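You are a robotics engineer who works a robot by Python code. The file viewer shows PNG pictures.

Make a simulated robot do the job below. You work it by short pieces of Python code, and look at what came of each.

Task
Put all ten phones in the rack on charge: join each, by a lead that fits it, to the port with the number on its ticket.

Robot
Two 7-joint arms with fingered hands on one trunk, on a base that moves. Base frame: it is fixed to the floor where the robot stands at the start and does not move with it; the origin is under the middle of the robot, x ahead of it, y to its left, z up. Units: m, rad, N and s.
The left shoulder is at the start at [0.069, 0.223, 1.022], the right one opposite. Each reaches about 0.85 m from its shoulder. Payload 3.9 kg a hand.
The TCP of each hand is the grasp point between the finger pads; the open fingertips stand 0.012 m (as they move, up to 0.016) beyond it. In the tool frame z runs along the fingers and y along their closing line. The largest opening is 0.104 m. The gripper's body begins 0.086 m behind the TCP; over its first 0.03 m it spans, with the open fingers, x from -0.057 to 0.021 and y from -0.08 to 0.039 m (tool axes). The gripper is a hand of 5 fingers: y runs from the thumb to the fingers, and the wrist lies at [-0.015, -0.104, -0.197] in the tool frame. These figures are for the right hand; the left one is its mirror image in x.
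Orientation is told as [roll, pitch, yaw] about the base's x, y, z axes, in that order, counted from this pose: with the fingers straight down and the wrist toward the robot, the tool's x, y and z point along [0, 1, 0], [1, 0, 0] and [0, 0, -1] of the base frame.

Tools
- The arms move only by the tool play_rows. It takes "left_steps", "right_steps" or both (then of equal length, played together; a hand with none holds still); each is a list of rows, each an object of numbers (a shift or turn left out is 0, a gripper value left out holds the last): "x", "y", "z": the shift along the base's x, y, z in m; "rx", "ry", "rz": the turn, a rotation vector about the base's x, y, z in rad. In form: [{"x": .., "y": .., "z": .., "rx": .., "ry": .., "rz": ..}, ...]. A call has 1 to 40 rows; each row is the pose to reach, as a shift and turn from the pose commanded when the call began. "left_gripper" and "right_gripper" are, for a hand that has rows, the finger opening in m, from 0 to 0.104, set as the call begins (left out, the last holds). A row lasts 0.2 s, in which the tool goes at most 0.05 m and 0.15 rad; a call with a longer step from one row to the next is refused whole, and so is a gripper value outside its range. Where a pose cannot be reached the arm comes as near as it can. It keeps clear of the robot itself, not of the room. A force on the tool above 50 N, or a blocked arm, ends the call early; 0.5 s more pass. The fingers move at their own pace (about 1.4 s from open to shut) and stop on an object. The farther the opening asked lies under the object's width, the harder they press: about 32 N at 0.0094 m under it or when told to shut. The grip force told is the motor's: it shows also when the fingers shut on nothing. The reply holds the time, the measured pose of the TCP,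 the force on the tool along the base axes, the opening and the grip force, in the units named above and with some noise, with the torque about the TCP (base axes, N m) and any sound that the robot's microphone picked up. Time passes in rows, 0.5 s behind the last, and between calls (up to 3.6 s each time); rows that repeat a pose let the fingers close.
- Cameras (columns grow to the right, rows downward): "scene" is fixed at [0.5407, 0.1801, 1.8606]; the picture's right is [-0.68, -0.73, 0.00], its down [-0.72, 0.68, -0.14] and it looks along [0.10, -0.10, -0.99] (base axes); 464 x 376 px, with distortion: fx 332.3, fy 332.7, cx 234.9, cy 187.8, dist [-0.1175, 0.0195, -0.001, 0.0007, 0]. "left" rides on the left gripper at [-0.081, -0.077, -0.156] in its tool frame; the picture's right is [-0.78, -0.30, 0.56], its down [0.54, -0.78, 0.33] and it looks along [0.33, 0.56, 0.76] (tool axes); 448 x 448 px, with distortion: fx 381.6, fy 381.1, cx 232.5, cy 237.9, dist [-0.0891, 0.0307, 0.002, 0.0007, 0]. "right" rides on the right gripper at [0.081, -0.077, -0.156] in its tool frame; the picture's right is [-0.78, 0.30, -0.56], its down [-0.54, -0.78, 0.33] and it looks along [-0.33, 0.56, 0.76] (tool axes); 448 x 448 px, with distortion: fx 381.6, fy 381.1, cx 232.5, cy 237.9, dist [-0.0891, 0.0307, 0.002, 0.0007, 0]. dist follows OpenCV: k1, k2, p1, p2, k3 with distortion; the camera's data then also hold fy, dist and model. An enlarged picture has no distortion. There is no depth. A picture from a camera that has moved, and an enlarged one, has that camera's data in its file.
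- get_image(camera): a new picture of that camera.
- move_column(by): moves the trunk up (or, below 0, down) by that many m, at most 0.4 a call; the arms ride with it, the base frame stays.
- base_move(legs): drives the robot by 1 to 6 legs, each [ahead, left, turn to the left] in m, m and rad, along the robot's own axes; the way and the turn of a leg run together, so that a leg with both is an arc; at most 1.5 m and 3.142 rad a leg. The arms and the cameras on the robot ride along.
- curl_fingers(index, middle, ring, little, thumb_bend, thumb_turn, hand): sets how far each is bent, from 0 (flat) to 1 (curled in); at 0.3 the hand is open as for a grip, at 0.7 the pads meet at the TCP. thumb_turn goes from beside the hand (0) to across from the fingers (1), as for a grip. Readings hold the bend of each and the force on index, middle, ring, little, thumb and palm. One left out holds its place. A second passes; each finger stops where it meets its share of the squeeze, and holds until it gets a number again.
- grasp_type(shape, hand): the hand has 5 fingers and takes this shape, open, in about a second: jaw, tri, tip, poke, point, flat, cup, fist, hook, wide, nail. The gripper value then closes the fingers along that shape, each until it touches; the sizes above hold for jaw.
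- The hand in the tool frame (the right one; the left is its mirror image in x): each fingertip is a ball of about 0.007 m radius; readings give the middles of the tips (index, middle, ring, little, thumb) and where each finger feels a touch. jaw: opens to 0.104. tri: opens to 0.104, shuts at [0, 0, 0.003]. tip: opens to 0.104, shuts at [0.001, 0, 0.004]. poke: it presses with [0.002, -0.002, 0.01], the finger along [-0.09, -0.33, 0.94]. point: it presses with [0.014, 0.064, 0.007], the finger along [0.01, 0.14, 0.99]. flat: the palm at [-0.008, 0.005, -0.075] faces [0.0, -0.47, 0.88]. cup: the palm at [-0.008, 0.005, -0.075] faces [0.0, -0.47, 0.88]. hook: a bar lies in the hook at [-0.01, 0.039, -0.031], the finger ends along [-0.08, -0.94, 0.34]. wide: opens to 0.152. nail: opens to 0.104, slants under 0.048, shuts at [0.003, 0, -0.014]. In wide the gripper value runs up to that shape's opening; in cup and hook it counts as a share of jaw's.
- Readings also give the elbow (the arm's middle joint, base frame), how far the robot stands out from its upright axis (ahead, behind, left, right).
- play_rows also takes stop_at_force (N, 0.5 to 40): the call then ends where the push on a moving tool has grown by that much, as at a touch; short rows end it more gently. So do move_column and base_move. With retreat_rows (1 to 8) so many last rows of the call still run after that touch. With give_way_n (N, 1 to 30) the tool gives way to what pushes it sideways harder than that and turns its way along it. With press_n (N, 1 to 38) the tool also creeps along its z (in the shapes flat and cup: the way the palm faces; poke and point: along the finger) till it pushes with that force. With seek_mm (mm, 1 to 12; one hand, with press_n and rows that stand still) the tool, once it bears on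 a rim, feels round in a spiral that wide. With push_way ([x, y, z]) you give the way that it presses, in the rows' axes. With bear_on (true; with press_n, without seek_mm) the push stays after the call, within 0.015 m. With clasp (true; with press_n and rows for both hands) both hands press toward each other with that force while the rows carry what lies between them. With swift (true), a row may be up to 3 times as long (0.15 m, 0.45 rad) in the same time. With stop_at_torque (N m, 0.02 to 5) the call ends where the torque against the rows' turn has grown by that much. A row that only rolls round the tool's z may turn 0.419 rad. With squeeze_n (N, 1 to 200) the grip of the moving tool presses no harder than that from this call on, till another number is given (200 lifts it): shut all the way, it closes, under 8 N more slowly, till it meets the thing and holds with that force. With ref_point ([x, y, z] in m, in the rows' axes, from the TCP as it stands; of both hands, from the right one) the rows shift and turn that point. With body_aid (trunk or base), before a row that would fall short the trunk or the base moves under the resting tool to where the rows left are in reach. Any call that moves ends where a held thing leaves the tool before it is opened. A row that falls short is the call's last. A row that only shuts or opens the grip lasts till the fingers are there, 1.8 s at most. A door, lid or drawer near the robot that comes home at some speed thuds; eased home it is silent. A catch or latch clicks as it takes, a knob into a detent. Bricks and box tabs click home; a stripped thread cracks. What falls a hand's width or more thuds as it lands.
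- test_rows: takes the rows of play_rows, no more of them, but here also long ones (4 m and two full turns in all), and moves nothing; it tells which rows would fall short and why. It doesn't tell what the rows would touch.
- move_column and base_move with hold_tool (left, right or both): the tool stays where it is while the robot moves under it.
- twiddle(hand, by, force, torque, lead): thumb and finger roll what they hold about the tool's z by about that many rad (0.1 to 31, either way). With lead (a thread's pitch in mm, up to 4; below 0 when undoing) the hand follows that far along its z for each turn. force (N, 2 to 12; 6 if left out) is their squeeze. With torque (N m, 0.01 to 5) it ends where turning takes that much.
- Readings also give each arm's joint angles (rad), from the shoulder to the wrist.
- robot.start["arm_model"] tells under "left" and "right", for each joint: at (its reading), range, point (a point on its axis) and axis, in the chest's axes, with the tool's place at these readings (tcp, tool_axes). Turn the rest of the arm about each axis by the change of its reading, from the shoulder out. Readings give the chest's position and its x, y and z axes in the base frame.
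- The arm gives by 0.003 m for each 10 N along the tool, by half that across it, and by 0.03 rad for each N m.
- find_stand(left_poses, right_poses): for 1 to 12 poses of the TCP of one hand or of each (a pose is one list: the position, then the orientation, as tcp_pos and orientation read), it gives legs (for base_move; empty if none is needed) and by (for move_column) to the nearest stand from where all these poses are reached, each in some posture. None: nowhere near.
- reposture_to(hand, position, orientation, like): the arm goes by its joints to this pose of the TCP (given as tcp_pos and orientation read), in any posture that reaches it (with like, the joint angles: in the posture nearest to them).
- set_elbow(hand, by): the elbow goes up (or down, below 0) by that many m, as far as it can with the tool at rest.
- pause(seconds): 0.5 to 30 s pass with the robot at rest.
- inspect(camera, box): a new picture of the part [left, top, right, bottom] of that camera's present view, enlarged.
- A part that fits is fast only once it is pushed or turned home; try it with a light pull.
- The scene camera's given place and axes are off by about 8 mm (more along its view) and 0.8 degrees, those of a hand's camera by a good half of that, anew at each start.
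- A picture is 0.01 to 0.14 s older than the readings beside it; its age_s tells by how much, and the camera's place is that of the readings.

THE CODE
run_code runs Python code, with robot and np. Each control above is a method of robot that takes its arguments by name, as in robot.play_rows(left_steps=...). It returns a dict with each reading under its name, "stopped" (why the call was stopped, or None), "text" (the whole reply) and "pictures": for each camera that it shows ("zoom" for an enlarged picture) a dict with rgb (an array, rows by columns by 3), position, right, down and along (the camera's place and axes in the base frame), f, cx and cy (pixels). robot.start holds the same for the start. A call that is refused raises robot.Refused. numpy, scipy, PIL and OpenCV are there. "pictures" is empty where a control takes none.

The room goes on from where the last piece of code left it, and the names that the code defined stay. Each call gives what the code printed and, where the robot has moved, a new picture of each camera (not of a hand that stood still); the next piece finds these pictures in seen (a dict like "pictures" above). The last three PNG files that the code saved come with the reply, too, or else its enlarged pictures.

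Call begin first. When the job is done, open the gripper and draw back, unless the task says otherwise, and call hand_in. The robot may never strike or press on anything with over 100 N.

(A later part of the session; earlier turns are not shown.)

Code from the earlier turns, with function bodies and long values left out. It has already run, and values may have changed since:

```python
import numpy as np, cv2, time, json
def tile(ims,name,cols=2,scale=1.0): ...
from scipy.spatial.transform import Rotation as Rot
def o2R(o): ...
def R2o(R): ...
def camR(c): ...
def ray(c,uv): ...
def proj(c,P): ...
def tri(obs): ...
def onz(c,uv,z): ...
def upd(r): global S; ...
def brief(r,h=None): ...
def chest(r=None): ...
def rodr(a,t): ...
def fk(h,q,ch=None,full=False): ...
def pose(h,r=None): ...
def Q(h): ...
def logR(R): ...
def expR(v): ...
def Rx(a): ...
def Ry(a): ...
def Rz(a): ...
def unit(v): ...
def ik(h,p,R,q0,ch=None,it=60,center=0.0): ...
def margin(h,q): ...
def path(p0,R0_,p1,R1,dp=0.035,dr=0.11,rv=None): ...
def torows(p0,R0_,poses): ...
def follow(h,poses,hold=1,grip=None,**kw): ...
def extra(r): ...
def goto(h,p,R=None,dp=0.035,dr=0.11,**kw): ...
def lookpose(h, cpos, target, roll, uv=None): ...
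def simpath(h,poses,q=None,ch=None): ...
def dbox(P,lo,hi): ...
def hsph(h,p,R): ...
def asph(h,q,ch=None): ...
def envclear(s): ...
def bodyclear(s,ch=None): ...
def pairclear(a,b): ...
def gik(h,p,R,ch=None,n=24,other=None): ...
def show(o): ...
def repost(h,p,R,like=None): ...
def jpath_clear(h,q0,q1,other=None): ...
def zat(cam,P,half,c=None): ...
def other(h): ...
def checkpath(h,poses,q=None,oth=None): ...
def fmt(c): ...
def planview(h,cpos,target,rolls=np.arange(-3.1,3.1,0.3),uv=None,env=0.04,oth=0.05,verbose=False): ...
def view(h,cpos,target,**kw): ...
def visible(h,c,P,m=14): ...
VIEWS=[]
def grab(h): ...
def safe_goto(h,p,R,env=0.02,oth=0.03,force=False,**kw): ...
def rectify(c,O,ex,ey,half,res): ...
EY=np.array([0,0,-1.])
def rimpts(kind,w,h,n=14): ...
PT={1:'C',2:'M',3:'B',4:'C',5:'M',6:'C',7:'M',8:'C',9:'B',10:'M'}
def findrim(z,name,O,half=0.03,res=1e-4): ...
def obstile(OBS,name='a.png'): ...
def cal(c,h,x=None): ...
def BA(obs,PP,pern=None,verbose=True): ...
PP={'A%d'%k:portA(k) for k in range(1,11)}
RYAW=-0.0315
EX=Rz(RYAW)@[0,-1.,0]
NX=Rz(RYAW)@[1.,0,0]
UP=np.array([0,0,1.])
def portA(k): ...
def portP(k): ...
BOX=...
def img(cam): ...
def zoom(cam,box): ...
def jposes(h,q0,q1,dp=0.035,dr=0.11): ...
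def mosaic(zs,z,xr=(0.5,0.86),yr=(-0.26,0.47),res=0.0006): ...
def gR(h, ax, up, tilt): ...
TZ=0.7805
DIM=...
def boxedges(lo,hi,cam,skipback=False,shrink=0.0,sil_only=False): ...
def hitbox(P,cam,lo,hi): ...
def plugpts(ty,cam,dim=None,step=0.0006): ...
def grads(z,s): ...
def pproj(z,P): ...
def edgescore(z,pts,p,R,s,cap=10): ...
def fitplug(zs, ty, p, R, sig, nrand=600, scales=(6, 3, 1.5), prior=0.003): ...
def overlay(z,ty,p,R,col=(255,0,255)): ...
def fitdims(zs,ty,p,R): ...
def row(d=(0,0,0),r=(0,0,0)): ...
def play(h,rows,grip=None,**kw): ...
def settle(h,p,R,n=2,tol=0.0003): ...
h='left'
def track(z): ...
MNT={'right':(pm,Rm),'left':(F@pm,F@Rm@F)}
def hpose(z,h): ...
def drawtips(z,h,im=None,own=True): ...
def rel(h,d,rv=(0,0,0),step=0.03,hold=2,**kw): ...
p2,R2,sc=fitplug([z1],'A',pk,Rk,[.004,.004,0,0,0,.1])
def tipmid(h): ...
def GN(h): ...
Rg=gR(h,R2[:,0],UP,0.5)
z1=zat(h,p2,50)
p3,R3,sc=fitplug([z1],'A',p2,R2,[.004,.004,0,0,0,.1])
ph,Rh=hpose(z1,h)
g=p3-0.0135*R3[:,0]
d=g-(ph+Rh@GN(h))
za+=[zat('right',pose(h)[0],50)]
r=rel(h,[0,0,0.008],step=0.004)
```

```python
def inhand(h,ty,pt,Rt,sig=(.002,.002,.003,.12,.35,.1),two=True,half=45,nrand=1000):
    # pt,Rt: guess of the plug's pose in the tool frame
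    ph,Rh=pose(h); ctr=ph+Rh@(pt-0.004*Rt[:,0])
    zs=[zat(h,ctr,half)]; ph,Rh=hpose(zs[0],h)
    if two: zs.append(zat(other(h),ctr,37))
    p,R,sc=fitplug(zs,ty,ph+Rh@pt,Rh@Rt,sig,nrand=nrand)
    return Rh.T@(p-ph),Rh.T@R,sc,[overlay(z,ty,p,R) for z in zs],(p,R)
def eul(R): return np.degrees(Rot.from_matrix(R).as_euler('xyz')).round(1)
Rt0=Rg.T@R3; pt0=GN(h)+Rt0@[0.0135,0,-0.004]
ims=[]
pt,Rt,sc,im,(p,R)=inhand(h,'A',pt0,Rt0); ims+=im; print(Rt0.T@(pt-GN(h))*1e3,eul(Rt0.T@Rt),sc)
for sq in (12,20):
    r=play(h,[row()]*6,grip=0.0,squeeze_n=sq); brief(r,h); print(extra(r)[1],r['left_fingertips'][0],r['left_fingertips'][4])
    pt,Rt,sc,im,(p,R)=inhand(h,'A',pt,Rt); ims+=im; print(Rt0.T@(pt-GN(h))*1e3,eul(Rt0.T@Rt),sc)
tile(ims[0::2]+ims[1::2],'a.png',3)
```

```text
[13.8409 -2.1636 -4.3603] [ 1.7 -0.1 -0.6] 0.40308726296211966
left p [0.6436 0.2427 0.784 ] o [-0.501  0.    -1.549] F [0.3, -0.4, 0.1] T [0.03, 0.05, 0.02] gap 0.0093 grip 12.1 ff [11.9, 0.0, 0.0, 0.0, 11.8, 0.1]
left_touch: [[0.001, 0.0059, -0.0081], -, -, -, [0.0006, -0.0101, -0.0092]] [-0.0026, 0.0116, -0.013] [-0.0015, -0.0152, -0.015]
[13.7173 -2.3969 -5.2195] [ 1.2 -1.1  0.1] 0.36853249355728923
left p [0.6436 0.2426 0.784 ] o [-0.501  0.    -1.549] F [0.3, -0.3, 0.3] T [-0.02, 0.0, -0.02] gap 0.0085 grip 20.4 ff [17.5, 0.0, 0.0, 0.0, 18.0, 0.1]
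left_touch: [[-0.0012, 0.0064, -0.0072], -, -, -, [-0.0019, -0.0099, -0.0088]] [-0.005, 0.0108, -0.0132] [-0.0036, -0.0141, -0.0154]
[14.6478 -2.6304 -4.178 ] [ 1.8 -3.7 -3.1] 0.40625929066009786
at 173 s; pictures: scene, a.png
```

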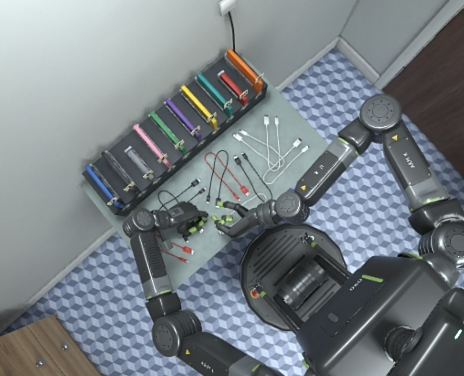

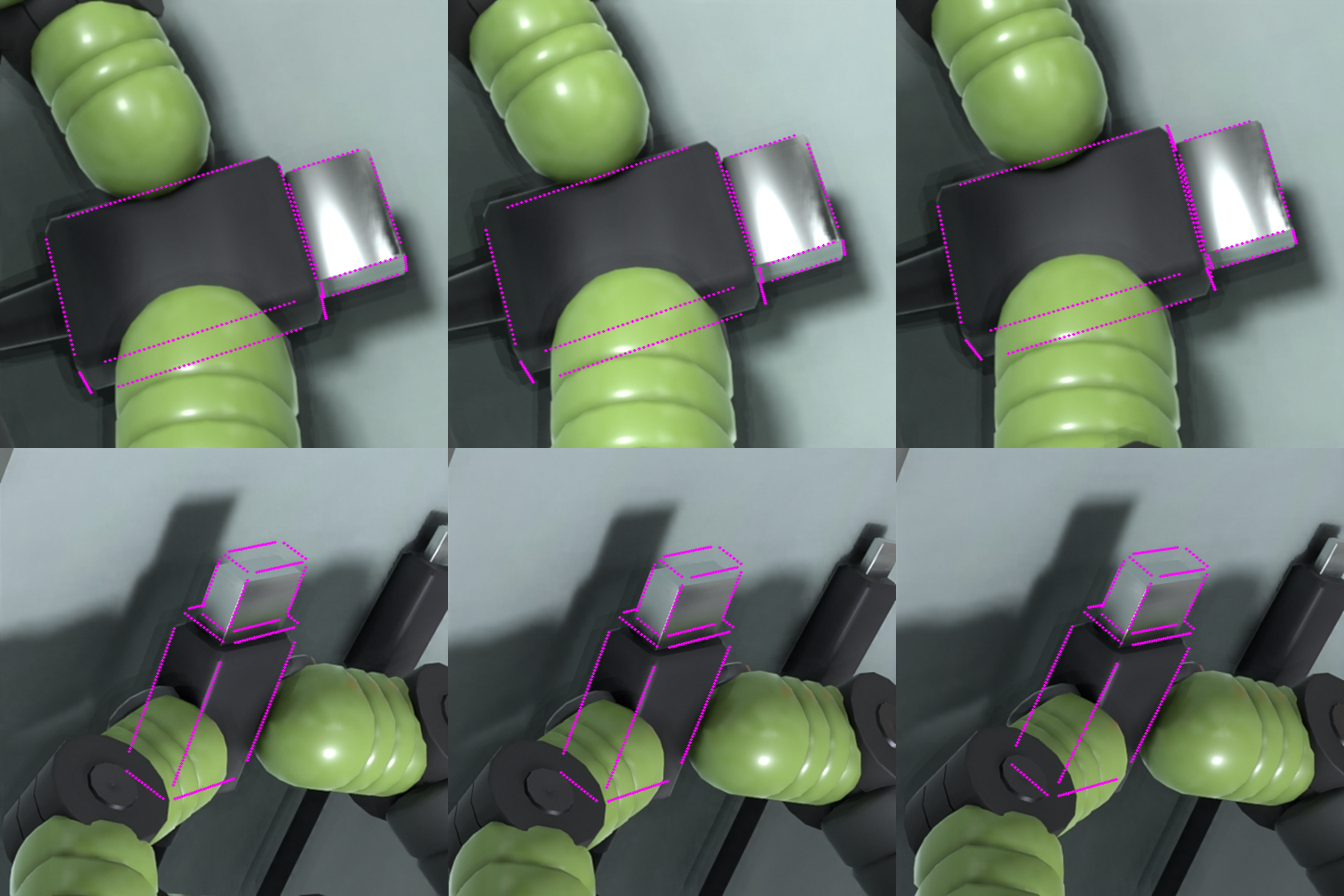

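```python
HS=np.array([[0.002,0.030,-0.018,.009],[0.003,0.045,-0.036,.011],[0.004,0.03,-0.07,.015],[0.001,-0.034,-0.021,.009],[0.003,-0.040,-0.045,.011],[0.005,-0.04,-0.075,.02],
 [-0.011,0.015,-0.038,.010],[-0.027,0.015,-0.045,.010],[-0.041,0.012,-0.056,.010],[-0.036,-0.008,-0.065,.009],[-0.04,0.025,-0.08,.015],[-0.018,-0.015,-0.1,.036],[-0.016,-0.055,-0.13,.038],[-0.015,-0.075,-0.16,.042],[-0.015,-0.104,-0.197,.05],[0.088,-0.087,-0.168,.028],[0.05,-0.08,-0.165,.015],[0.002,0,-0.014,.008]])
HELD={}
HELD[h]=dict(ty='A',pt=pt,Rt=Rt)
RA=Rz(RYAW)
def tool_for(h,p,R):
    H=HELD[h]; Rh=R@H['Rt'].T; return p-Rh@H['pt'],Rh
def plug_now(h):
    ph,Rh=pose(h); H=HELD[h]; return ph+Rh@H['pt'],Rh@H['Rt']
def plugpath(h,way,dp=0.025,dr=0.11):
    # way: list of (plug position, plug rotation)
    p0,R0_=plug_now(h); out=[]
    for p,R in way:
        out+=path(p0,R0_,np.array(p,float),R,dp,dr); p0,R0_=np.array(p,float),R
    return [tool_for(h,*a) for a in out]
safe_goto('right',pose('right')[0]+[-0.03,-0.2,0.05],pose('right')[1])
p0,R0p=plug_now(h)
way=[(p0+[0,0,0.05],R0p),([0.68,0.33,0.85],Rz(-1.57)),(portA(1)-0.07*NX+[0,0,0.01],RA),(portA(1)-0.025*NX,RA)]
ps=plugpath(h,way); print(fmt(checkpath(h,ps)))
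print(fmt(checkpath(h,plugpath(h,way+[(portA(1),RA)]))))
print(envclear(hsph(h,*tool_for(h,portA(1),RA))), hsph(h,*tool_for(h,portA(1),RA))[-3])
t=robot.test_rows(left_steps=torows(*pose(h),ps[:40])); print(len(ps),t['text'])
```

```text
err 0.0002 m 0.21 env 0.010 arm 0.072 body 0.091 oth 0.232 n 34 q [ 0.63  0.08 -0.31  1.3  -0.47 -1.65  1.92]
err 0.0002 m 0.21 env -0.009 arm 0.072 body 0.091 oth 0.232 n 36 q [ 0.7   0.04 -0.28  1.16 -0.5  -1.59  1.92]
-0.00931369616060284 [0.8349 0.2814 1.0126 0.028 ]
34 left hand would fall short: row 32 (row 32: joint 4 at its end (1 is at the shoulder); short by 0.005 m and 3.613 rad; another posture of the arm reaches the last pose; with body_aid the robot looks for a place from which the rows are in reach)
left fingertips at the last pose, as now bent (base frame): [[0.796, 0.376, 0.833], [0.766, 0.363, 0.869], [0.748, 0.36, 0.868], [0.734, 0.359, 0.868], [0.794, 0.351, 0.834]]
at 176 s; pictures: scene, right
```

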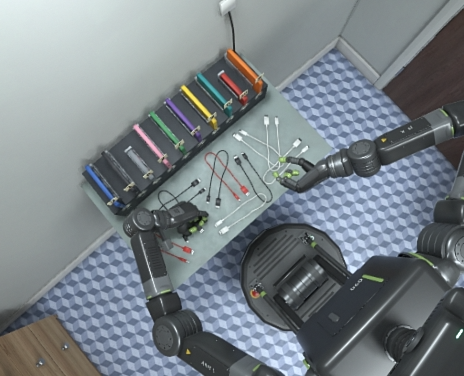

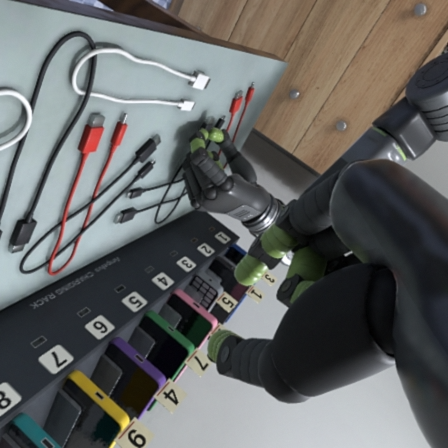

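```python
cl=cal(VIEWS[7]['c'],'left'); cr=cal(VIEWS[14]['c'],'right')
for n,a,b in (('7tl',(166,44),(214,25)),('7tr',(214,40),(251,32)),('4tl',(252,31),(289,47)),('4tr',(293,29),(340,56)),('7br',(217,81),(244,74)),('4br',(293,68),(328,103))):
    P,e=tri([(cl,a),(cr,b)]); print(n,P,e,'behind rack face',(P-portA(5))@NX)
# picture of the left camera housing from the right camera and the scene camera
ph,Rh=pose('left'); pc=ph+Rh@MNT['left'][0]; Rc=Rh@MNT['left'][1]
def drawcam(z,lo=(-.02,-.02,-.03),hi=(.02,.02,0.0)):
    im=z['rgb'].copy()
    for p,q,w in boxedges(lo,hi,Rc.T@(z['position']-pc)):
        a,b=proj(z,pc+Rc@p),proj(z,pc+Rc@q); cv2.line(im,tuple(int(v) for v in a),tuple(int(v) for v in b),(255,0,255),1)
    return im
r=view('right',[0.5,0.0,1.05],pc,env=0.05)
tile([drawcam(zat('right',pc,45)),drawcam(zat('scene',pc,38))],'a.png')
```

```text
7tl [0.8337 0.1357 0.9723] [0.0008, 0.0008] behind rack face 0.008536655889574842
7tr [0.8301 0.1057 0.9721] [0.0011, 0.0011] behind rack face 0.005929815729508268
4tl [0.8298 0.078  0.9717] [0.0009, 0.0009] behind rack face 0.006524804585672166
4tr [0.8289 0.0461 0.9718] [0.0018, 0.0018] behind rack face 0.006629235165049939
7br [0.833  0.1058 0.9467] [0.0007, 0.0007] behind rack face 0.008757267098571197
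4br [0.8318 0.0451 0.9453] [0.0012, 0.0012] behind rack face 0.009540580368028368
right roll -1.6 err 0.0002 m 0.14 env 0.187 arm 0.287 body 0.150 oth 0.156 n 6 q [ 1.5   0.75 -1.62  2.16  0.71 -0.35 -0.23]
at 179 s; pictures: scene, right, a.png
```

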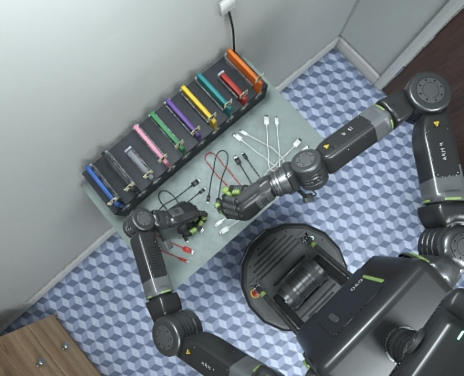

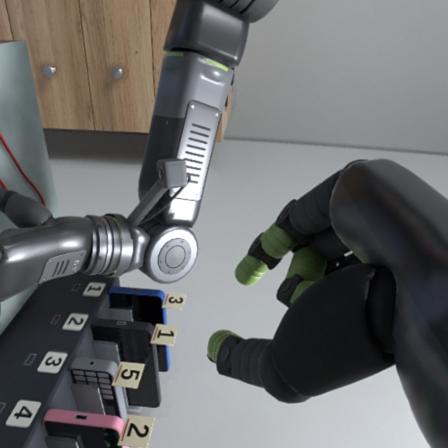

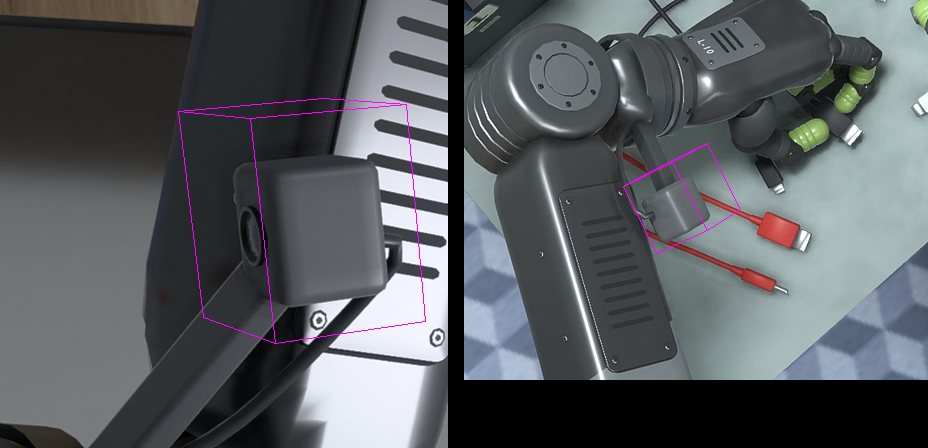

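```python
HS[15]=[0.0856,-0.0853,-0.1665,0.02]; HS[16]=[0.05,-0.078,-0.16,0.01]
BOX.pop('rack'); BOX.pop('phones')
RB={'rack':([0,-0.34,TZ],[0.2,0.28,0.876]),'phones':([-0.004,-0.31,0.876],[0.2,0.25,0.947]),'tick':([0.005,-0.32,0.9],[0.03,0.26,0.973])}
OR=np.r_[portA(5)[:2],0]
def envclear(s):
    P=(s[:,:3]-OR)@RA
    return min([float((dbox(s[:,:3],*b)-s[:,3]).min()) for b in BOX.values()]+[float((dbox(P,*b)-s[:,3]).min()) for b in RB.values()])
print(envclear(hsph(h,*tool_for(h,portA(1),RA))))
safe_goto('right',pose('right')[0]+[0,-0.2,0.0],pose('right')[1])
ps=plugpath(h,way,dp=0.02,dr=0.09); print(fmt(checkpath(h,ps)))
r=follow(h,ps,hold=3); brief(r,h); print(Q(h))
```

```text
0.005981328114605578
err 0.0001 m 0.21 env 0.026 arm 0.091 body 0.069 oth 0.253 n 43 q [ 0.61 -0.01 -0.19  1.3  -0.6  -1.61  1.83]
left p [0.7946 0.3633 0.8225] o [-0.43   0.028  1.609] F [0.2, -0.3, 0.0] T [0.0, -0.03, -0.02] gap 0.0076 grip 20.1 ff [17.7, 0.0, 0.0, 0.1, 18.6, 0.0]
[ 0.752  0.305 -0.702  1.316 -0.091 -1.744  2.182]
at 192 s; pictures: scene, right, left
```

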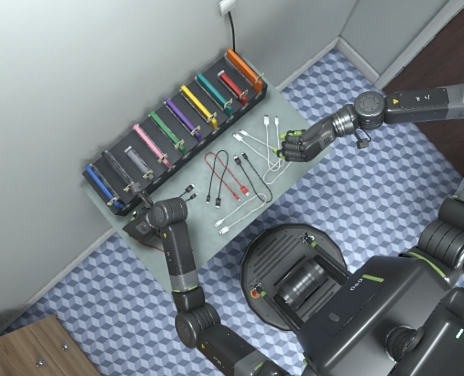

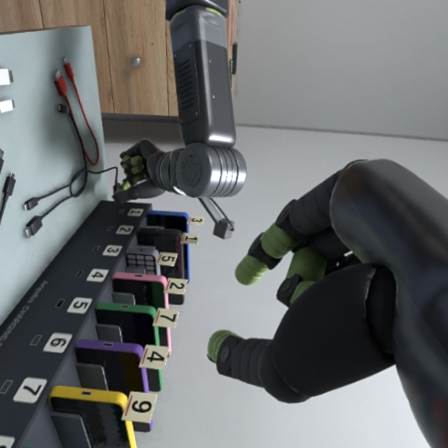

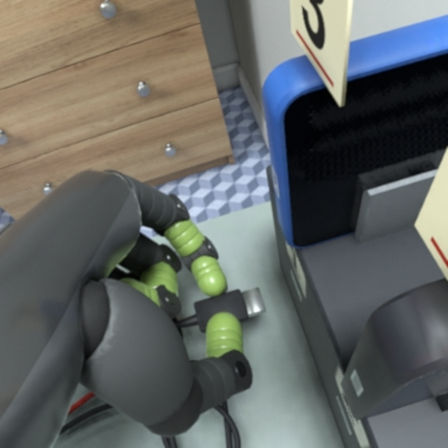

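```python
def search_view(h,cands,target,rolls=np.arange(-3.1,3.1,0.35),uvs=None,env=0.03,oth=0.035,maxn=40):
    best=None; othS=asph(other(h),Q(other(h))); q0=Q(h); P0_,R0_=pose(h); pre=[]
    uvs=uvs or [(150,170),(90,300),(230,90)]
    for ci,cpos in enumerate(cands):
        for uv in uvs:
            uv2=uv if h=='right' else (465-uv[0],uv[1])
            for roll in rolls:
                p,R=lookpose(h,np.array(cpos,float),target,roll,uv2); s=hsph(h,p,R); e=envclear(s); o=pairclear(s,othS)
                if e<env or o<oth: continue
                q,er=ik(h,p,R,q0,it=25,center=0.1)
                if er>0.002: continue
                n=np.linalg.norm(logR(R@R0_.T))
                pre.append((min(margin(h,q),0.45)-0.05*n+3*min(e,0.06)+2*min(o,0.08)-0.03*ci,p,R,cpos,roll,uv2))
    pre.sort(key=lambda a:-a[0])
    for sc,p,R,cpos,roll,uv in pre[:12]:
        for via in (None,0.08):
            ps=path(P0_,R0_,p,R) if via is None else path(P0_,R0_,p+[0,0,via],R)+path(p+[0,0,via],R,p,R)
            c=checkpath(h,ps,oth=othS)
            if c['err']<0.002 and c['env']>=min(env,envclear(hsph(h,P0_,R0_)))-0.003 and c['body']>0.02 and c['oth']>=oth-0.005 and c['envarm']>0.04:
                return dict(ps=ps,c=c,cpos=cpos,roll=roll,uv=uv)
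    print('no view',len(pre)); return None
def goview(h,cands,target,**kw):
    b=search_view(h,cands,target,**kw)
    if b is None: return None
    print('view',h,np.round(b['cpos'],3),round(b['roll'],2),b['uv'],fmt(b['c'])); return follow(h,b['ps'],hold=3)
T=portA(1)
r=goview('right',[T+d for d in ([-0.11,-0.22,0.04],[-0.13,-0.24,0.06],[-0.12,-0.28,0.07])],T)
za=zat('left',T-0.012*NX,50); zb=zat('right',T-0.012*NX,40)
tile([za,zb],'a.png')
```

```text
no view 0
at 192 s; pictures: a.png
```

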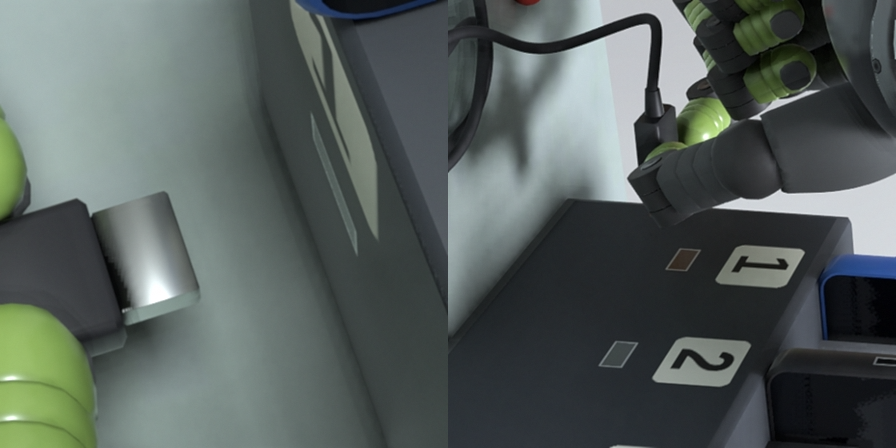

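```python
t0=time.time()
r=goview('right',[T+RA@d for d in ([-0.07,-0.33,0.07],[-0.08,-0.38,0.09],[-0.09,-0.44,0.11],[-0.09,-0.5,0.14])],T,env=0.025)
print(time.time()-t0)
za=zat('left',T-0.012*NX,50); zb=zat('right',T-0.012*NX,37)
tile([za,zb],'a.png')
```

```text
view right [ 0.729 -0.077  0.94 ] -2.4 (90, 300) err 0.0002 m 0.26 env 0.064 arm 0.129 body 0.241 oth 0.098 n 10 q [ 1.43  0.55 -1.77  1.36 -0.4   0.78 -0.15]
6.908027172088623
at 195 s; pictures: scene, right, a.png
```

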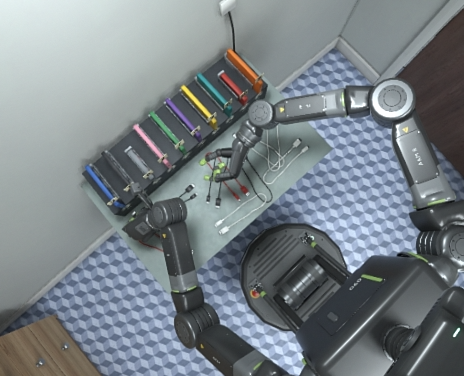

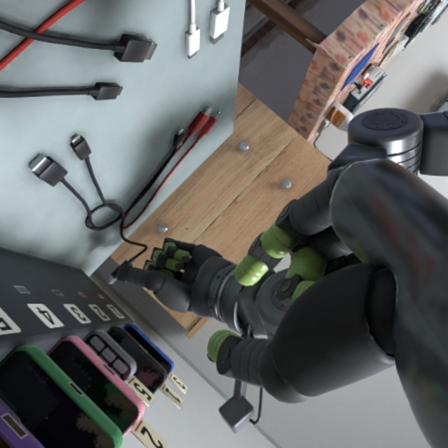

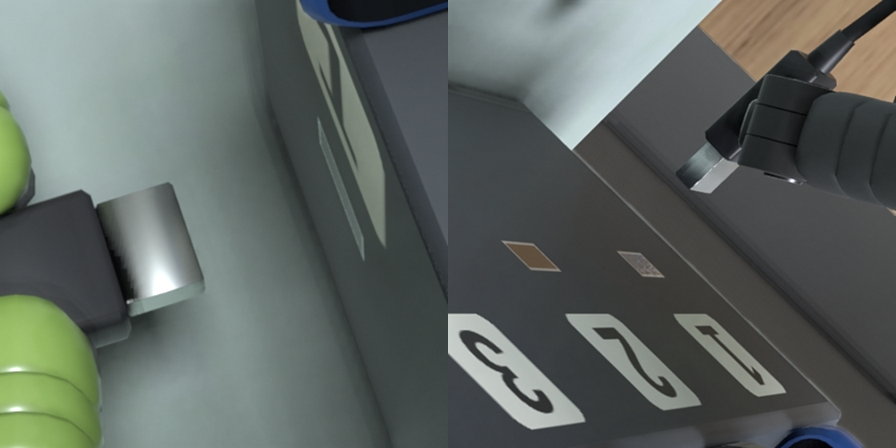

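```python
RIM={'A':(0.01395,0.0063),'C':(0.0044,0.01025),'M':(0.0037,0.00885),'B':(0.0052,0.0052)}
def ptype(name): return 'A' if name[0]=='A' else PT[int(name[1:])]
def rim3d(name):
    ty=ptype(name); P,N=rimpts('round' if ty=='B' else 'rect',*RIM[ty],n=12)
    return PP[name]+P[:,:1]*EX+P[:,1:]*EY, N[:,:1]*EX+N[:,1:]*EY
def shiftcam(z,P,duv):
    d=dict((k,v) for k,v in z.items() if k not in('_R','_Rk')); dep=(P-z['position'])@z['along']
    d['position']=z['position']-(duv[0]*z['right']+duv[1]*z['down'])*dep/z['f']; return d
def lockport(z,names,rad=0.0035):
    names=[names] if isinstance(names,str) else names
    g=np.sqrt(z['rgb'].min(2).astype(np.float32)/255+0.01)*255; g=cv2.GaussianBlur(g,(0,0),0.9)
    P=np.vstack([rim3d(n)[0] for n in names]); N=np.vstack([rim3d(n)[1] for n in names])
    uv=pproj(z,P); t=pproj(z,P+np.cross(N,NX)*1e-4)-uv; t/=np.linalg.norm(t,axis=1)[:,None]; nn=np.c_[-t[:,1],t[:,0]]
    wpx=np.abs(((pproj(z,P+N*0.0007)-uv)*nn).sum(1)); off=nn*(wpx*0.6+2.0)[:,None]
    rp=int(rad*z['f']/((P[0]-z['position'])@z['along']))
    def sample(X): return cv2.remap(g,X[...,0].astype(np.float32),X[...,1].astype(np.float32),cv2.INTER_LINEAR,borderMode=cv2.BORDER_REPLICATE)
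    def score(D):
        X=uv[None]+D[:,None]; c=sample(X); v=np.minimum(c-sample(X+off),c-sample(X-off)); return np.tanh(np.clip(v,0,None)/12).mean(1)
    a=np.arange(-rp,rp+1,1.0); D=np.stack(np.meshgrid(a,a),-1).reshape(-1,2); s=np.concatenate([score(D[i:i+20000]) for i in range(0,len(D),20000)]); d=D[s.argmax()]
    a=np.arange(-2,2.01,0.25); D=d+np.stack(np.meshgrid(a,a),-1).reshape(-1,2); s=score(D); w=np.clip(s-0.9*s.max(),0,None)+1e-9; d=(D*w[:,None]).sum(0)/w.sum()
    z2=shiftcam(z,P[0],d); return z2,float(s.max()),z2['position']-z['position']
def drawrim(z,name,im):
    for u in pproj(z,rim3d(name)[0]): cv2.circle(im,(int(round(u[0]*8)),int(round(u[1]*8))),5,(0,255,255),-1,cv2.LINE_AA,3)
    return im
def portR(name):
    return RA if name[0]=='A' else None
def measure(h,name,Rgoal,sig=(.002,.002,.002,.06,.08,.06),half=(45,37),lock=None,own_lock=True,show=True,nrand=500):
    H=HELD[h]; l=DIM[H['ty']][3]; pg,Rg_=plug_now(h); ctr=(pg+PP[name])/2-0.002*NX
    za=zat(h,ctr,half[0]); zb=zat(other(h),ctr,half[1]); ph,Rh=hpose(za,h)
    za2,sa,da=lockport(za,name) if own_lock else (za,0,np.zeros(3)); zb2,sb,db=lockport(zb,lock or name)
    if sa<0.25: za2,da=za,np.zeros(3)
    p,R,sc=fitplug([za2,zb2],H['ty'],ph+da+Rh@H['pt'],Rh@H['Rt'],sig,nrand=nrand)
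    tip=p+R[:,0]*l; e=RA.T@(tip-PP[name]); ang=np.degrees(RA.T@logR(R@Rgoal.T))
    print('lock %.2f %.2f'%(sa,sb),(da*1e3).round(1),(db*1e3).round(1),'fit %.2f'%sc,'tip-port mm',(e*1e3).round(2),'ang deg',ang.round(1))
    ims=[drawrim(z,name,overlay(z,H['ty'],p,R)) for z in (za2,zb2)]
    if show: tile(ims,'a.png')
    return dict(p=p,R=R,e=e,ang=ang,tip=tip,ims=ims,Rt=Rh.T@R,pt=Rh.T@(p-ph-da),za=za2,zb=zb2,sc=sc,sa=sa,sb=sb)
m=measure(h,'A1',RA,sig=(.002,.002,.003,.1,.2,.1),half=(50,37)); print(Rt0.T@(m['pt']-GN(h))*1e3,eul(Rt0.T@m['Rt']))
```

```text
lock 0.40 0.40 [-1.2  0.   0. ] [ 1.8  0.1 -1.4] fit 0.53 tip-port mm [-17.21   1.49  -4.5 ] ang deg [2.9 2.5 2.4]
[15.0647 -1.5936 -8.8674] [ 4.7 -1.6 -0.4]
at 195 s; pictures: a.png
```

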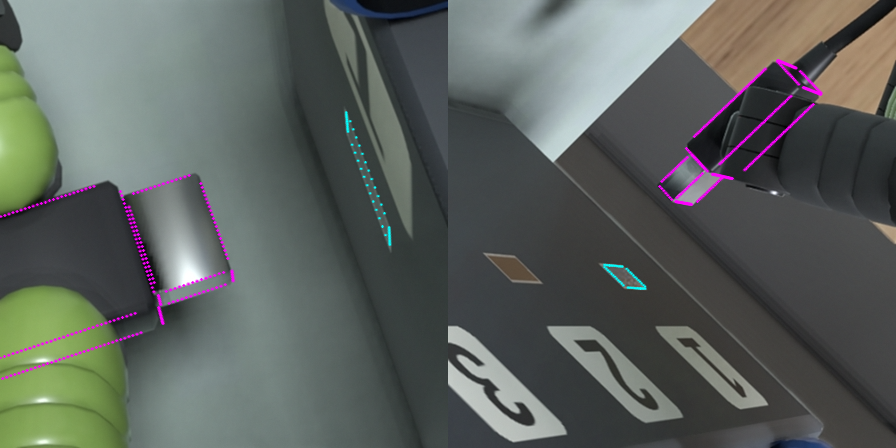

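```python
def correct(h,m,stand,rot=True,gain=1.0):
    H=HELD[h]; H['Rt']=m['Rt']; H['pt']=m['pt']
    d=RA@(np.array([-stand,0,0])-m['e']); rv=-RA@np.radians(m['ang'])*(1 if rot else 0)
    Rh=pose(h)[1]; off=Rh@(H['pt']+H['Rt'][:,0]*DIM[H['ty']][3])
    dt=d+off-expR(rv)@off
    return rel(h,dt*gain,rv,step=0.006,hold=3)
correct(h,m,0.004); m=measure(h,'A1',RA,half=(45,37)); brief(S,h)
```

```text
lock 0.36 0.39 [0.6 0.2 0.2] [ 1.7  0.1 -1.5] fit 0.40 tip-port mm [-3.02  1.13 -2.51] ang deg [ 0.3  0.6 -0.7]
left p [0.8094 0.3613 0.8245] o [-0.469  0.082  1.568] F [0.0, 0.3, -0.7] T [0.03, -0.02, -0.01] gap 0.0076 grip 19.6 ff [17.7, 0.0, 0.0, 0.1, 18.6, 0.0]
at 197 s; pictures: scene, left, a.png
```

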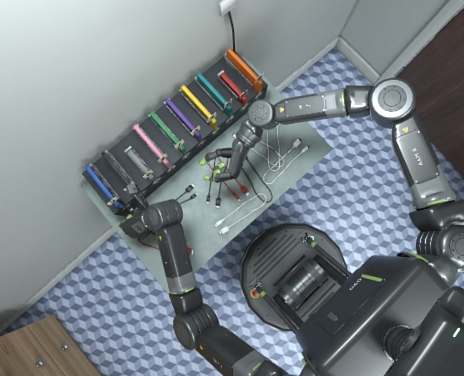

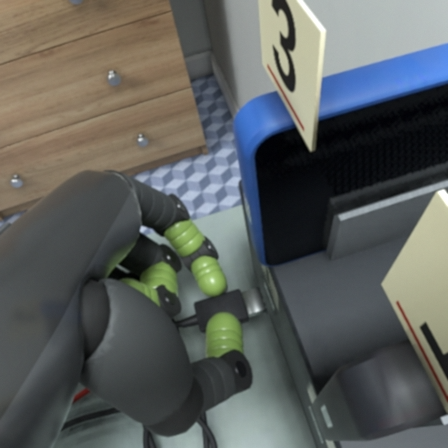

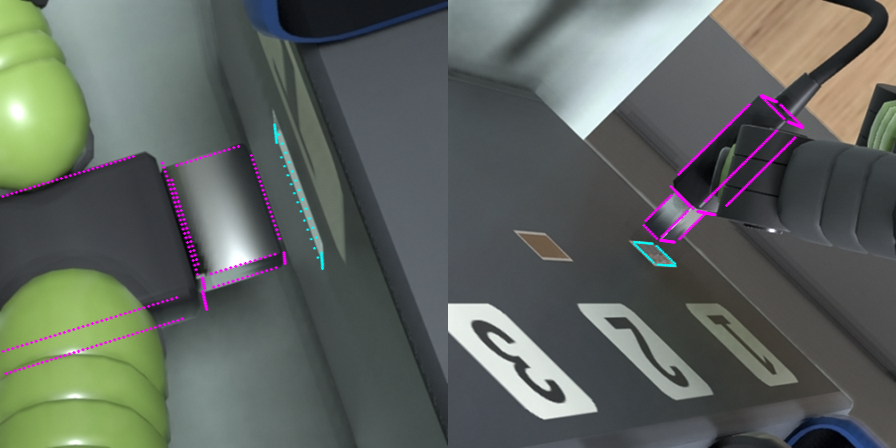

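```python
def rimpoly(name,grow,dx=0.0):
    ty=ptype(name); w,h_=RIM[ty]; w+=2*grow; h_+=2*grow
    if ty=='B': a=np.linspace(0,2*np.pi,24,endpoint=False); P=np.c_[np.cos(a),np.sin(a)]*w/2
    else: P=np.array([[-w,-h_],[w,-h_],[w,h_],[-w,h_]])/2
    return PP[name]+P[:,:1]*EX+P[:,1:]*EY-dx*NX
def plughull(z,ty,p,R,grow=0.0006):
    L,W,T,l,w,t=DIM[ty]; out=[]
    for lo,hi in (([-L-0.008,-W/2,-T/2],[0,W/2,T/2]),([0,-w/2,-t/2],[l,w/2,t/2])):
        C=np.array([[a,b,c] for a in (lo[0]-grow,hi[0]+grow) for b in (lo[1]-grow,hi[1]+grow) for c in (lo[2]-grow,hi[2]+grow)])
        out.append(cv2.convexHull(pproj(z,C@R.T+p).astype(np.float32))[:,0])
    return out
def lockport(z,name,rad=0.004,plug=None):
    g=np.sqrt(z['rgb'].min(2).astype(np.float32)/255+0.01)
    outer=cv2.convexHull(pproj(z,np.r_[rimpoly(name,0.00035),rimpoly(name,0.00035,0.0001)]).astype(np.float32))[:,0]; inner=pproj(z,rimpoly(name,-0.00035,0.00005))
    x0,y0=np.floor(outer.min(0)-12).astype(int); x1,y1=np.ceil(outer.max(0)+12).astype(int); W_,H_=x1-x0,y1-y0; ss=4
    def fill(poly):
        a=np.zeros((H_*ss,W_*ss),np.uint8); cv2.fillPoly(a,[np.round(((poly-[x0,y0]+0.5)*ss-0.5)*16).astype(np.int32)],255,cv2.LINE_8,4); return cv2.resize(a,(W_,H_),interpolation=cv2.INTER_AREA).astype(np.float32)/255
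    O=fill(outer); I=fill(inner); T=cv2.GaussianBlur(np.clip(O-0.9*I,0,1),(0,0),1.0)
    M=cv2.dilate((O>0).astype(np.uint8),cv2.getStructuringElement(cv2.MORPH_ELLIPSE,(13,13))).astype(np.float32)
    M*=1-cv2.erode((I>0.9).astype(np.uint8),np.ones((7,7)))
    rp=int(rad*z['f']/((PP[name]-z['position'])@z['along'])); V=np.ones_like(g)
    if plug is not None:
        for hp in plughull(z,*plug): cv2.fillPoly(V,[np.round(hp).astype(np.int32)],0)
    pad=700; G=cv2.copyMakeBorder(g,pad,pad,pad,pad,cv2.BORDER_CONSTANT,0); V=cv2.copyMakeBorder(V,pad,pad,pad,pad,cv2.BORDER_CONSTANT,0)
    if min(x0,y0)-rp<-pad or max(x1,y1)+rp>448+pad: return z,0.0,np.zeros(3)
    sl=(slice(pad+y0-rp,pad+y1+rp),slice(pad+x0-rp,pad+x1+rp)); G=G[sl]; V=V[sl]
    cc=lambda a,b: cv2.matchTemplate(a,b.astype(np.float32),cv2.TM_CCORR).astype(float)
    n=cc(V,M)+1e-6; sg=cc(G*V,M); st_=cc(V,T*M); sgt=cc(G*V,T*M); sgg=cc(G*G*V,M); stt=cc(V,T*T*M)
    s=(sgt-sg*st_/n)/np.sqrt(np.clip(sgg-sg**2/n+n*1e-4,1e-6,None)*np.clip(stt-st_**2/n,1e-3,None)); s*=np.clip(n/M.sum()/0.6,0,1)
    iy,ix=np.unravel_index(s.argmax(),s.shape); d=np.array([ix,iy],float)
    if 0<ix<s.shape[1]-1 and 0<iy<s.shape[0]-1:
        d+=[0.5*(s[iy,ix-1]-s[iy,ix+1])/(s[iy,ix-1]-2*s[iy,ix]+s[iy,ix+1]),0.5*(s[iy-1,ix]-s[iy+1,ix])/(s[iy-1,ix]-2*s[iy,ix]+s[iy+1,ix])]
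    z2=shiftcam(z,PP[name],d-rp); return z2,float(s.max()),z2['position']-z['position']
def measure(h,name,Rgoal,sig=(.002,.002,.002,.05,.06,.05),half=(45,37),lock=None,show=True,nrand=400,guess=None):
    H=HELD[h]; l=DIM[H['ty']][3]; pg,Rg_=plug_now(h); ctr=(pg+PP[name])/2-0.002*NX
    za=zat(h,ctr,half[0]); zb=zat(other(h),ctr,half[1]); ph,Rh=hpose(za,h)
    za2,sa,da=lockport(za,name,plug=(H['ty'],ph+Rh@H['pt'],Rh@H['Rt']))
    if sa<0.45: za2,da=za,np.zeros(3)
    zb2,sb,db=lockport(zb,lock or name,rad=0.005)
    p,R,sc=fitplug([za2,zb2],H['ty'],ph+da+Rh@H['pt'],Rh@H['Rt'],sig,nrand=nrand)
    tip=p+R[:,0]*l; e=RA.T@(tip-PP[name]); rv=logR(R@Rgoal.T)
    if H['ty']=='B': rv=np.cross(Rgoal[:,0],R[:,0])
    ang=np.degrees(RA.T@rv)
    print('lock %.2f %.2f'%(sa,sb),(da*1e3).round(1),(db*1e3).round(1),'fit %.2f'%sc,'tip-port mm',(e*1e3).round(2),'ang deg',ang.round(1))
    ims=[drawrim(z,name,overlay(z,H['ty'],p,R)) for z in (za2,zb2)]
    if show: tile(ims,'a.png')
    return dict(p=p,R=R,e=e,ang=ang,tip=tip,ims=ims,Rt=Rh.T@R,pt=Rh.T@(p-ph-da),za=za2,zb=zb2,sc=sc,sa=sa,sb=sb)
m=measure(h,'A1',RA)
for i in range(3):
    d=RA@(np.array([-0.002,0,0])-m['e']); HELD[h].update(pt=m['pt'],Rt=m['Rt'])
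    play(h,[row(-0.005*NX),row(-0.005*NX+d),row(-0.005*NX+d),row(-0.0025*NX+d),row(d),row(d),row(d)])
    m=measure(h,'A1',RA)
```

```text
lock 0.58 0.71 [ 0.4 -0.4 -0.2] [ 1.5  0.1 -1.2] fit 0.40 tip-port mm [-3.35  0.2  -2.02] ang deg [ 0.7  0.8 -0.6]
lock 0.70 0.39 [-0.7  0.9  0.5] [1.6 0.6 4.8] fit 0.32 tip-port mm [-0.42  1.6   0.82] ang deg [1.9 4.  0.1]
lock 0.65 0.72 [-0.4 -0.6 -0.4] [ 1.4  0.1 -1. ] fit 0.41 tip-port mm [-3.3  -0.89  1.23] ang deg [-0.   0.5 -0.4]
lock 0.68 0.31 [0.9 0.2 0.2] [ 1.4  0.1 -1. ] fit 0.44 tip-port mm [-0.95  0.19 -1.19] ang deg [0.3 0.7 0.4]
at 201 s; pictures: scene, a.png
```

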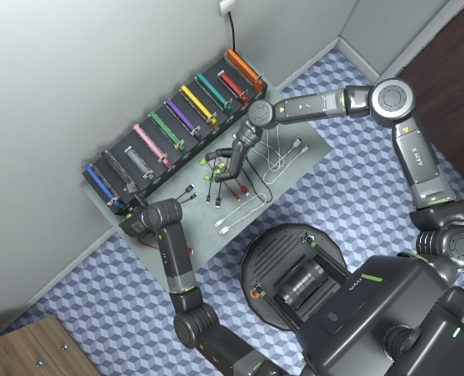

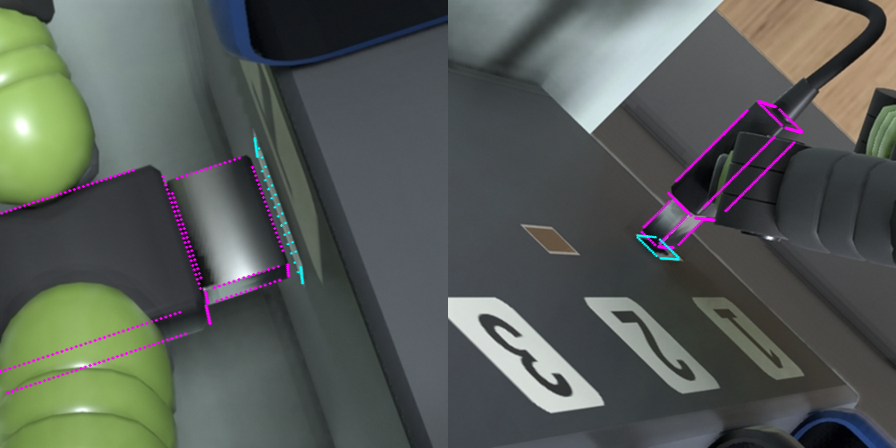

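```python
def reuse(z,ref,P):
    # camera of z := locked camera of ref, shifted by the image motion of the patch around world point P
    d=dict(z); 
    for k in ('position','right','down','along'): d[k]=ref[k]
    d.pop('_R',None); d.pop('_Rk',None)
    u=np.round(pproj(ref,P[None])[0]).astype(int); r=45
    u=np.clip(u,r,447-r); T=ref['rgb'][u[1]-r:u[1]+r,u[0]-r:u[0]+r]
    s=cv2.matchTemplate(z['rgb'],T,cv2.TM_CCOEFF_NORMED); iy,ix=np.unravel_index(s.argmax(),s.shape); loc=np.array([ix,iy],float)+r
    if 0<ix<s.shape[1]-1 and 0<iy<s.shape[0]-1:
        loc+=[0.5*(s[iy,ix-1]-s[iy,ix+1])/(s[iy,ix-1]-2*s[iy,ix]+s[iy,ix+1]),0.5*(s[iy-1,ix]-s[iy+1,ix])/(s[iy-1,ix]-2*s[iy,ix]+s[iy+1,ix])]
    exp=u+np.array([z['cx']-ref['cx'],z['cy']-ref['cy']])
    if s.max()<0.7 or np.linalg.norm(loc-exp)>40: return d,0.0,np.zeros(3)
    d2=shiftcam(d,P,loc-exp); return d2,float(s.max()),d2['position']-d['position']
def measure(h,name,Rgoal,sig=(.002,.002,.002,.05,.06,.05),half=(45,37),ref=None,show=True,nrand=400):
    H=HELD[h]; l=DIM[H['ty']][3]; pg,Rg_=plug_now(h); ctr=(pg+PP[name])/2-0.002*NX
    za=zat(h,ctr,half[0]); ph,Rh=hpose(za,h)
    za2,sa,da=lockport(za,name,plug=(H['ty'],ph+Rh@H['pt'],Rh@H['Rt']))
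    if sa<0.45: za2,da=za,np.zeros(3)
    if ref is None:
        c=img(other(h)); u=proj(c,PP[name]-0.01*NX); x,y=[int(np.clip(round(v-half[1]),0,448-2*half[1])) for v in u]; box=[x,y,x+2*half[1],y+2*half[1]]
        zb2,sb,db=lockport(zoom(other(h),box),name,rad=0.006); zb2['box']=box
    else:
        zb2,sb,db=reuse(zoom(other(h),ref['box']),ref,PP[name]+([0,0,0.02] if name[0]=='A' else [0,0,-0.018]))
    p,R,sc=fitplug([za2,zb2],H['ty'],ph+da+Rh@H['pt'],Rh@H['Rt'],sig,nrand=nrand)
    tip=p+R[:,0]*l; e=RA.T@(tip-PP[name]); rv=logR(R@Rgoal.T)
    if H['ty']=='B': rv=np.cross(Rgoal[:,0],R[:,0])
    ang=np.degrees(RA.T@rv)
    print('lock %.2f %.2f'%(sa,sb),(da*1e3).round(1),(db*1e3).round(1),'fit %.2f'%sc,'tip-port mm',(e*1e3).round(2),'ang deg',ang.round(1))
    ims=[drawrim(z,name,overlay(z,H['ty'],p,R)) for z in (za2,zb2)]
    if show: tile(ims,'a.png')
    return dict(p=p,R=R,e=e,ang=ang,tip=tip,ims=ims,Rt=Rh.T@R,pt=Rh.T@(p-ph-da),za=za2,zb=zb2,sc=sc,sa=sa,sb=sb)
HELD[h].update(pt=m['pt'],Rt=m['Rt'])
rel(h,-0.005*NX+[0,0,0.0008]); m=measure(h,'A1',RA); ref=m['zb']; ims=m['ims']
d=RA@(np.array([0,0,0])-m['e']); d-=NX*(d@NX)
r=play(h,[row(d+NX*0.001*k) for k in range(1,13)],stop_at_force=4); brief(r,h)
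m=measure(h,'A1',RA,ref=ref); tile(ims+m['ims'],'a.png')
```

```text
lock 0.57 0.76 [0.1 0.3 0.2] [ 1.5  0.1 -1. ] fit 0.48 tip-port mm [-7.05  0.26 -0.54] ang deg [-0.2  0.4  0.6]
stopped: stopped in row 11 (left hand): the force on the tool changed by as much as was asked; the commanded pose now lies on the row's line, as far along as the tool got
left p [0.8134 0.3599 0.8259] o [-0.469  0.082  1.568] F [-1.3, -0.3, -0.9] T [0.02, -0.02, 0.0] gap 0.0073 grip 20.6 ff [18.0, 0.1, 0.1, 0.1, 19.5, 0.0]
STOPPED stopped in row 11 (left hand): the force on the tool changed by as much as was asked; the commanded pose now lies on the row's line, as far along as the tool got
lock 0.38 0.97 [0. 0. 0.] [ 0.2 -0.  -0.4] fit 0.45 tip-port mm [ 0.49 -1.42 -0.24] ang deg [-0.2  1.1 -1.3]
at 204 s; pictures: scene, a.png
```

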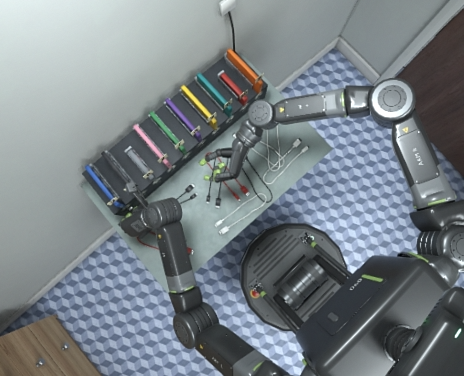

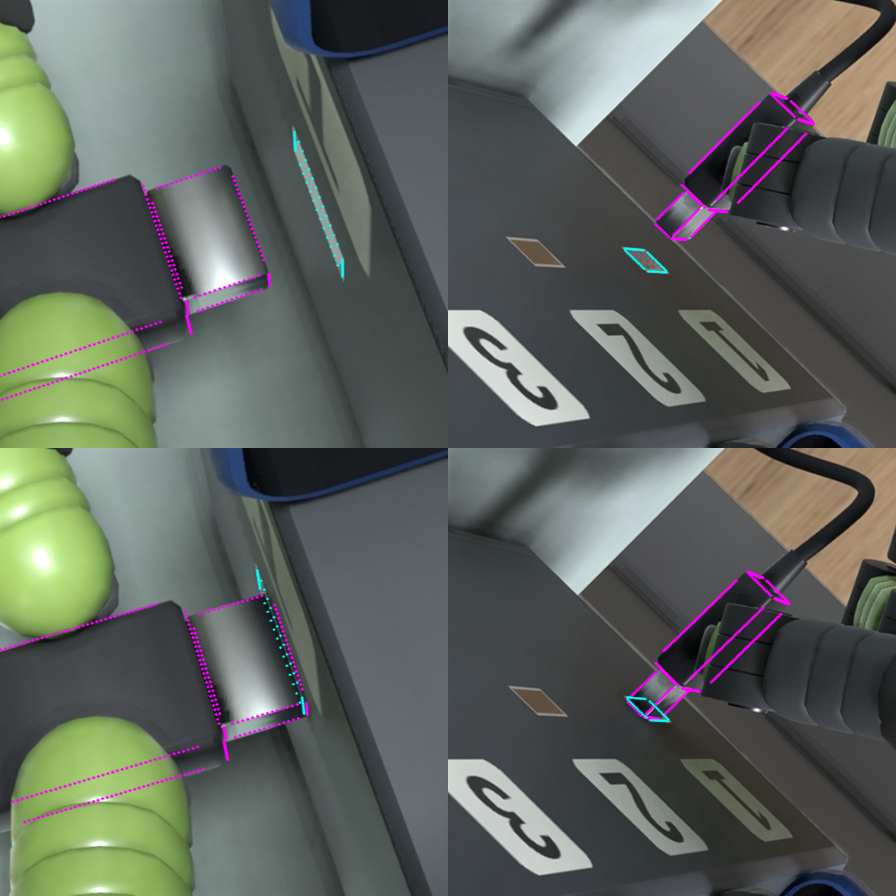

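```python
r=play(h,[row()]*3,press_n=10,seek_mm=2.5,push_way=[float(v) for v in NX]); brief(r,h); print(extra(r),r['time_s'])
m=measure(h,'A1',RA,ref=ref,sig=(.003,.002,.002,.08,.15,.1)); print(Rt0.T@(m['pt']-GN(h))*1e3,eul(Rt0.T@m['Rt']))
tile([m['za'],m['zb']]+m['ims'],'a.png')
```

```text
stopped: stopped in row 3 (left hand): it sank and bears again, or is held from two sides; the commanded pose is now the measured one
left p [0.8207 0.3629 0.829 ] o [-0.486  0.076  1.562] F [-3.5, -0.2, -0.5] T [0.04, -0.04, -0.05] gap 0.0067 grip 19.8 ff [17.9, 0.1, 0.0, 0.1, 18.5, 0.0]
STOPPED stopped in row 3 (left hand): it sank and bears again, or is held from two sides; the commanded pose is now the measured one
['left_mean force: [-5.54, -0.11, 0.2]', 'left_touch: [[-0.0007, 0.006, -0.0069], -, -, -, [0.0003, -0.0091, -0.0067]]', 'right_mean force: [0.11, 0.0, -0.03]', 'the left tool went since the first touch: [0.0061, 0.0, 0.0024]', 'stopped in row 3 (left hand): it sank and bears again, or is held from two sides; the commanded pose is now the measured one'] 214.6
lock 0.28 0.77 [0. 0. 0.] [ 0.6  0.  -0.7] fit 0.26 tip-port mm [ 2.07  0.37 -0.75] ang deg [-2.4  4.4 -0. ]
[ 10.8929  -1.5449 -10.8181] [ 2.2  3.7 -0.1]
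at 215 s; pictures: scene, left, a.png
```

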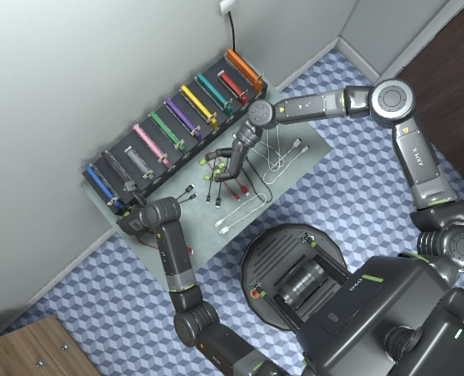

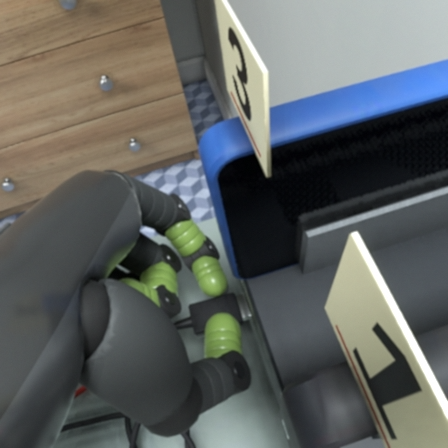

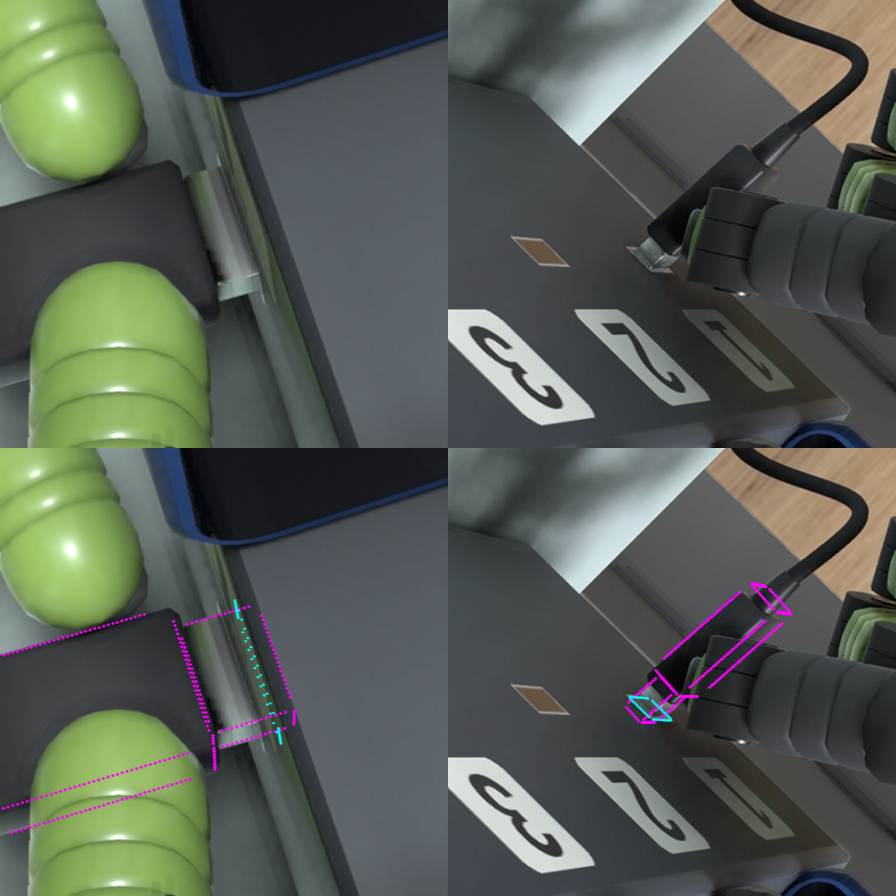

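```python
CLIP=[None]
def edgescore(z,pts,p,R,s,cap=10):
    P,D,W=pts[:3]; Pw=P@R.T+p; uv=pproj(z,Pw); t=pproj(z,Pw+D@R.T*1e-4)-uv; t/=np.linalg.norm(t,axis=1)[:,None]+1e-9
    G=cv2.remap(grads(z,s),uv[:,0].astype(np.float32)[None],uv[:,1].astype(np.float32)[None],cv2.INTER_LINEAR)[0]
    nn=G[:,0]*t[:,1]**2-2*G[:,1]*t[:,0]*t[:,1]+G[:,2]*t[:,0]**2; tt=G[:,0]+G[:,2]-nn
    v=np.tanh(np.maximum(np.sqrt(np.maximum(nn,0))-0.7*np.sqrt(np.maximum(tt,0)),0)/cap)
    if CLIP[0] is not None: v=np.where((Pw-CLIP[0])@NX>0,0.25,v)
    return float((W*v).sum()/W.sum())
def mf(r,h): return RA.T@np.array(r.get(h+'_mean force',r[h+'_contact_force']))
ims=[]
for d in ([0.0,0,-0.0015],[0.0015,0,0],[0.0015,0,0],[0.0015,0,0]):
    r=play(h,[row(RA@d)]*5); print(d,pose(h)[0],mf(r,h).round(1),r['left_torque'],[l for l in extra(r) if 'force' not in l and 'touch' not in l])
    ims.append(zoom('right',ref['box'])['rgb'][100:320,120:400])
tile(ims,'a.png',2,1.5)
```

```text
[0.0, 0, -0.0015] [0.8204 0.3627 0.8285] [-3.7 -1.4  0.7] [0.03, -0.01, -0.11] []
[0.0015, 0, 0] [0.8211 0.3618 0.8271] [-3.9 -1.7  0.4] [0.05, -0.07, -0.09] []
[0.0015, 0, 0] [0.8216 0.3621 0.8274] [-7.4 -2.6 -0. ] [0.06, -0.06, -0.05] []
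[0.0015, 0, 0] [0.8226 0.3622 0.8276] [-11.2  -2.3   1.8] [0.0, -0.08, -0.08] []
at 219 s; pictures: scene, a.png
```

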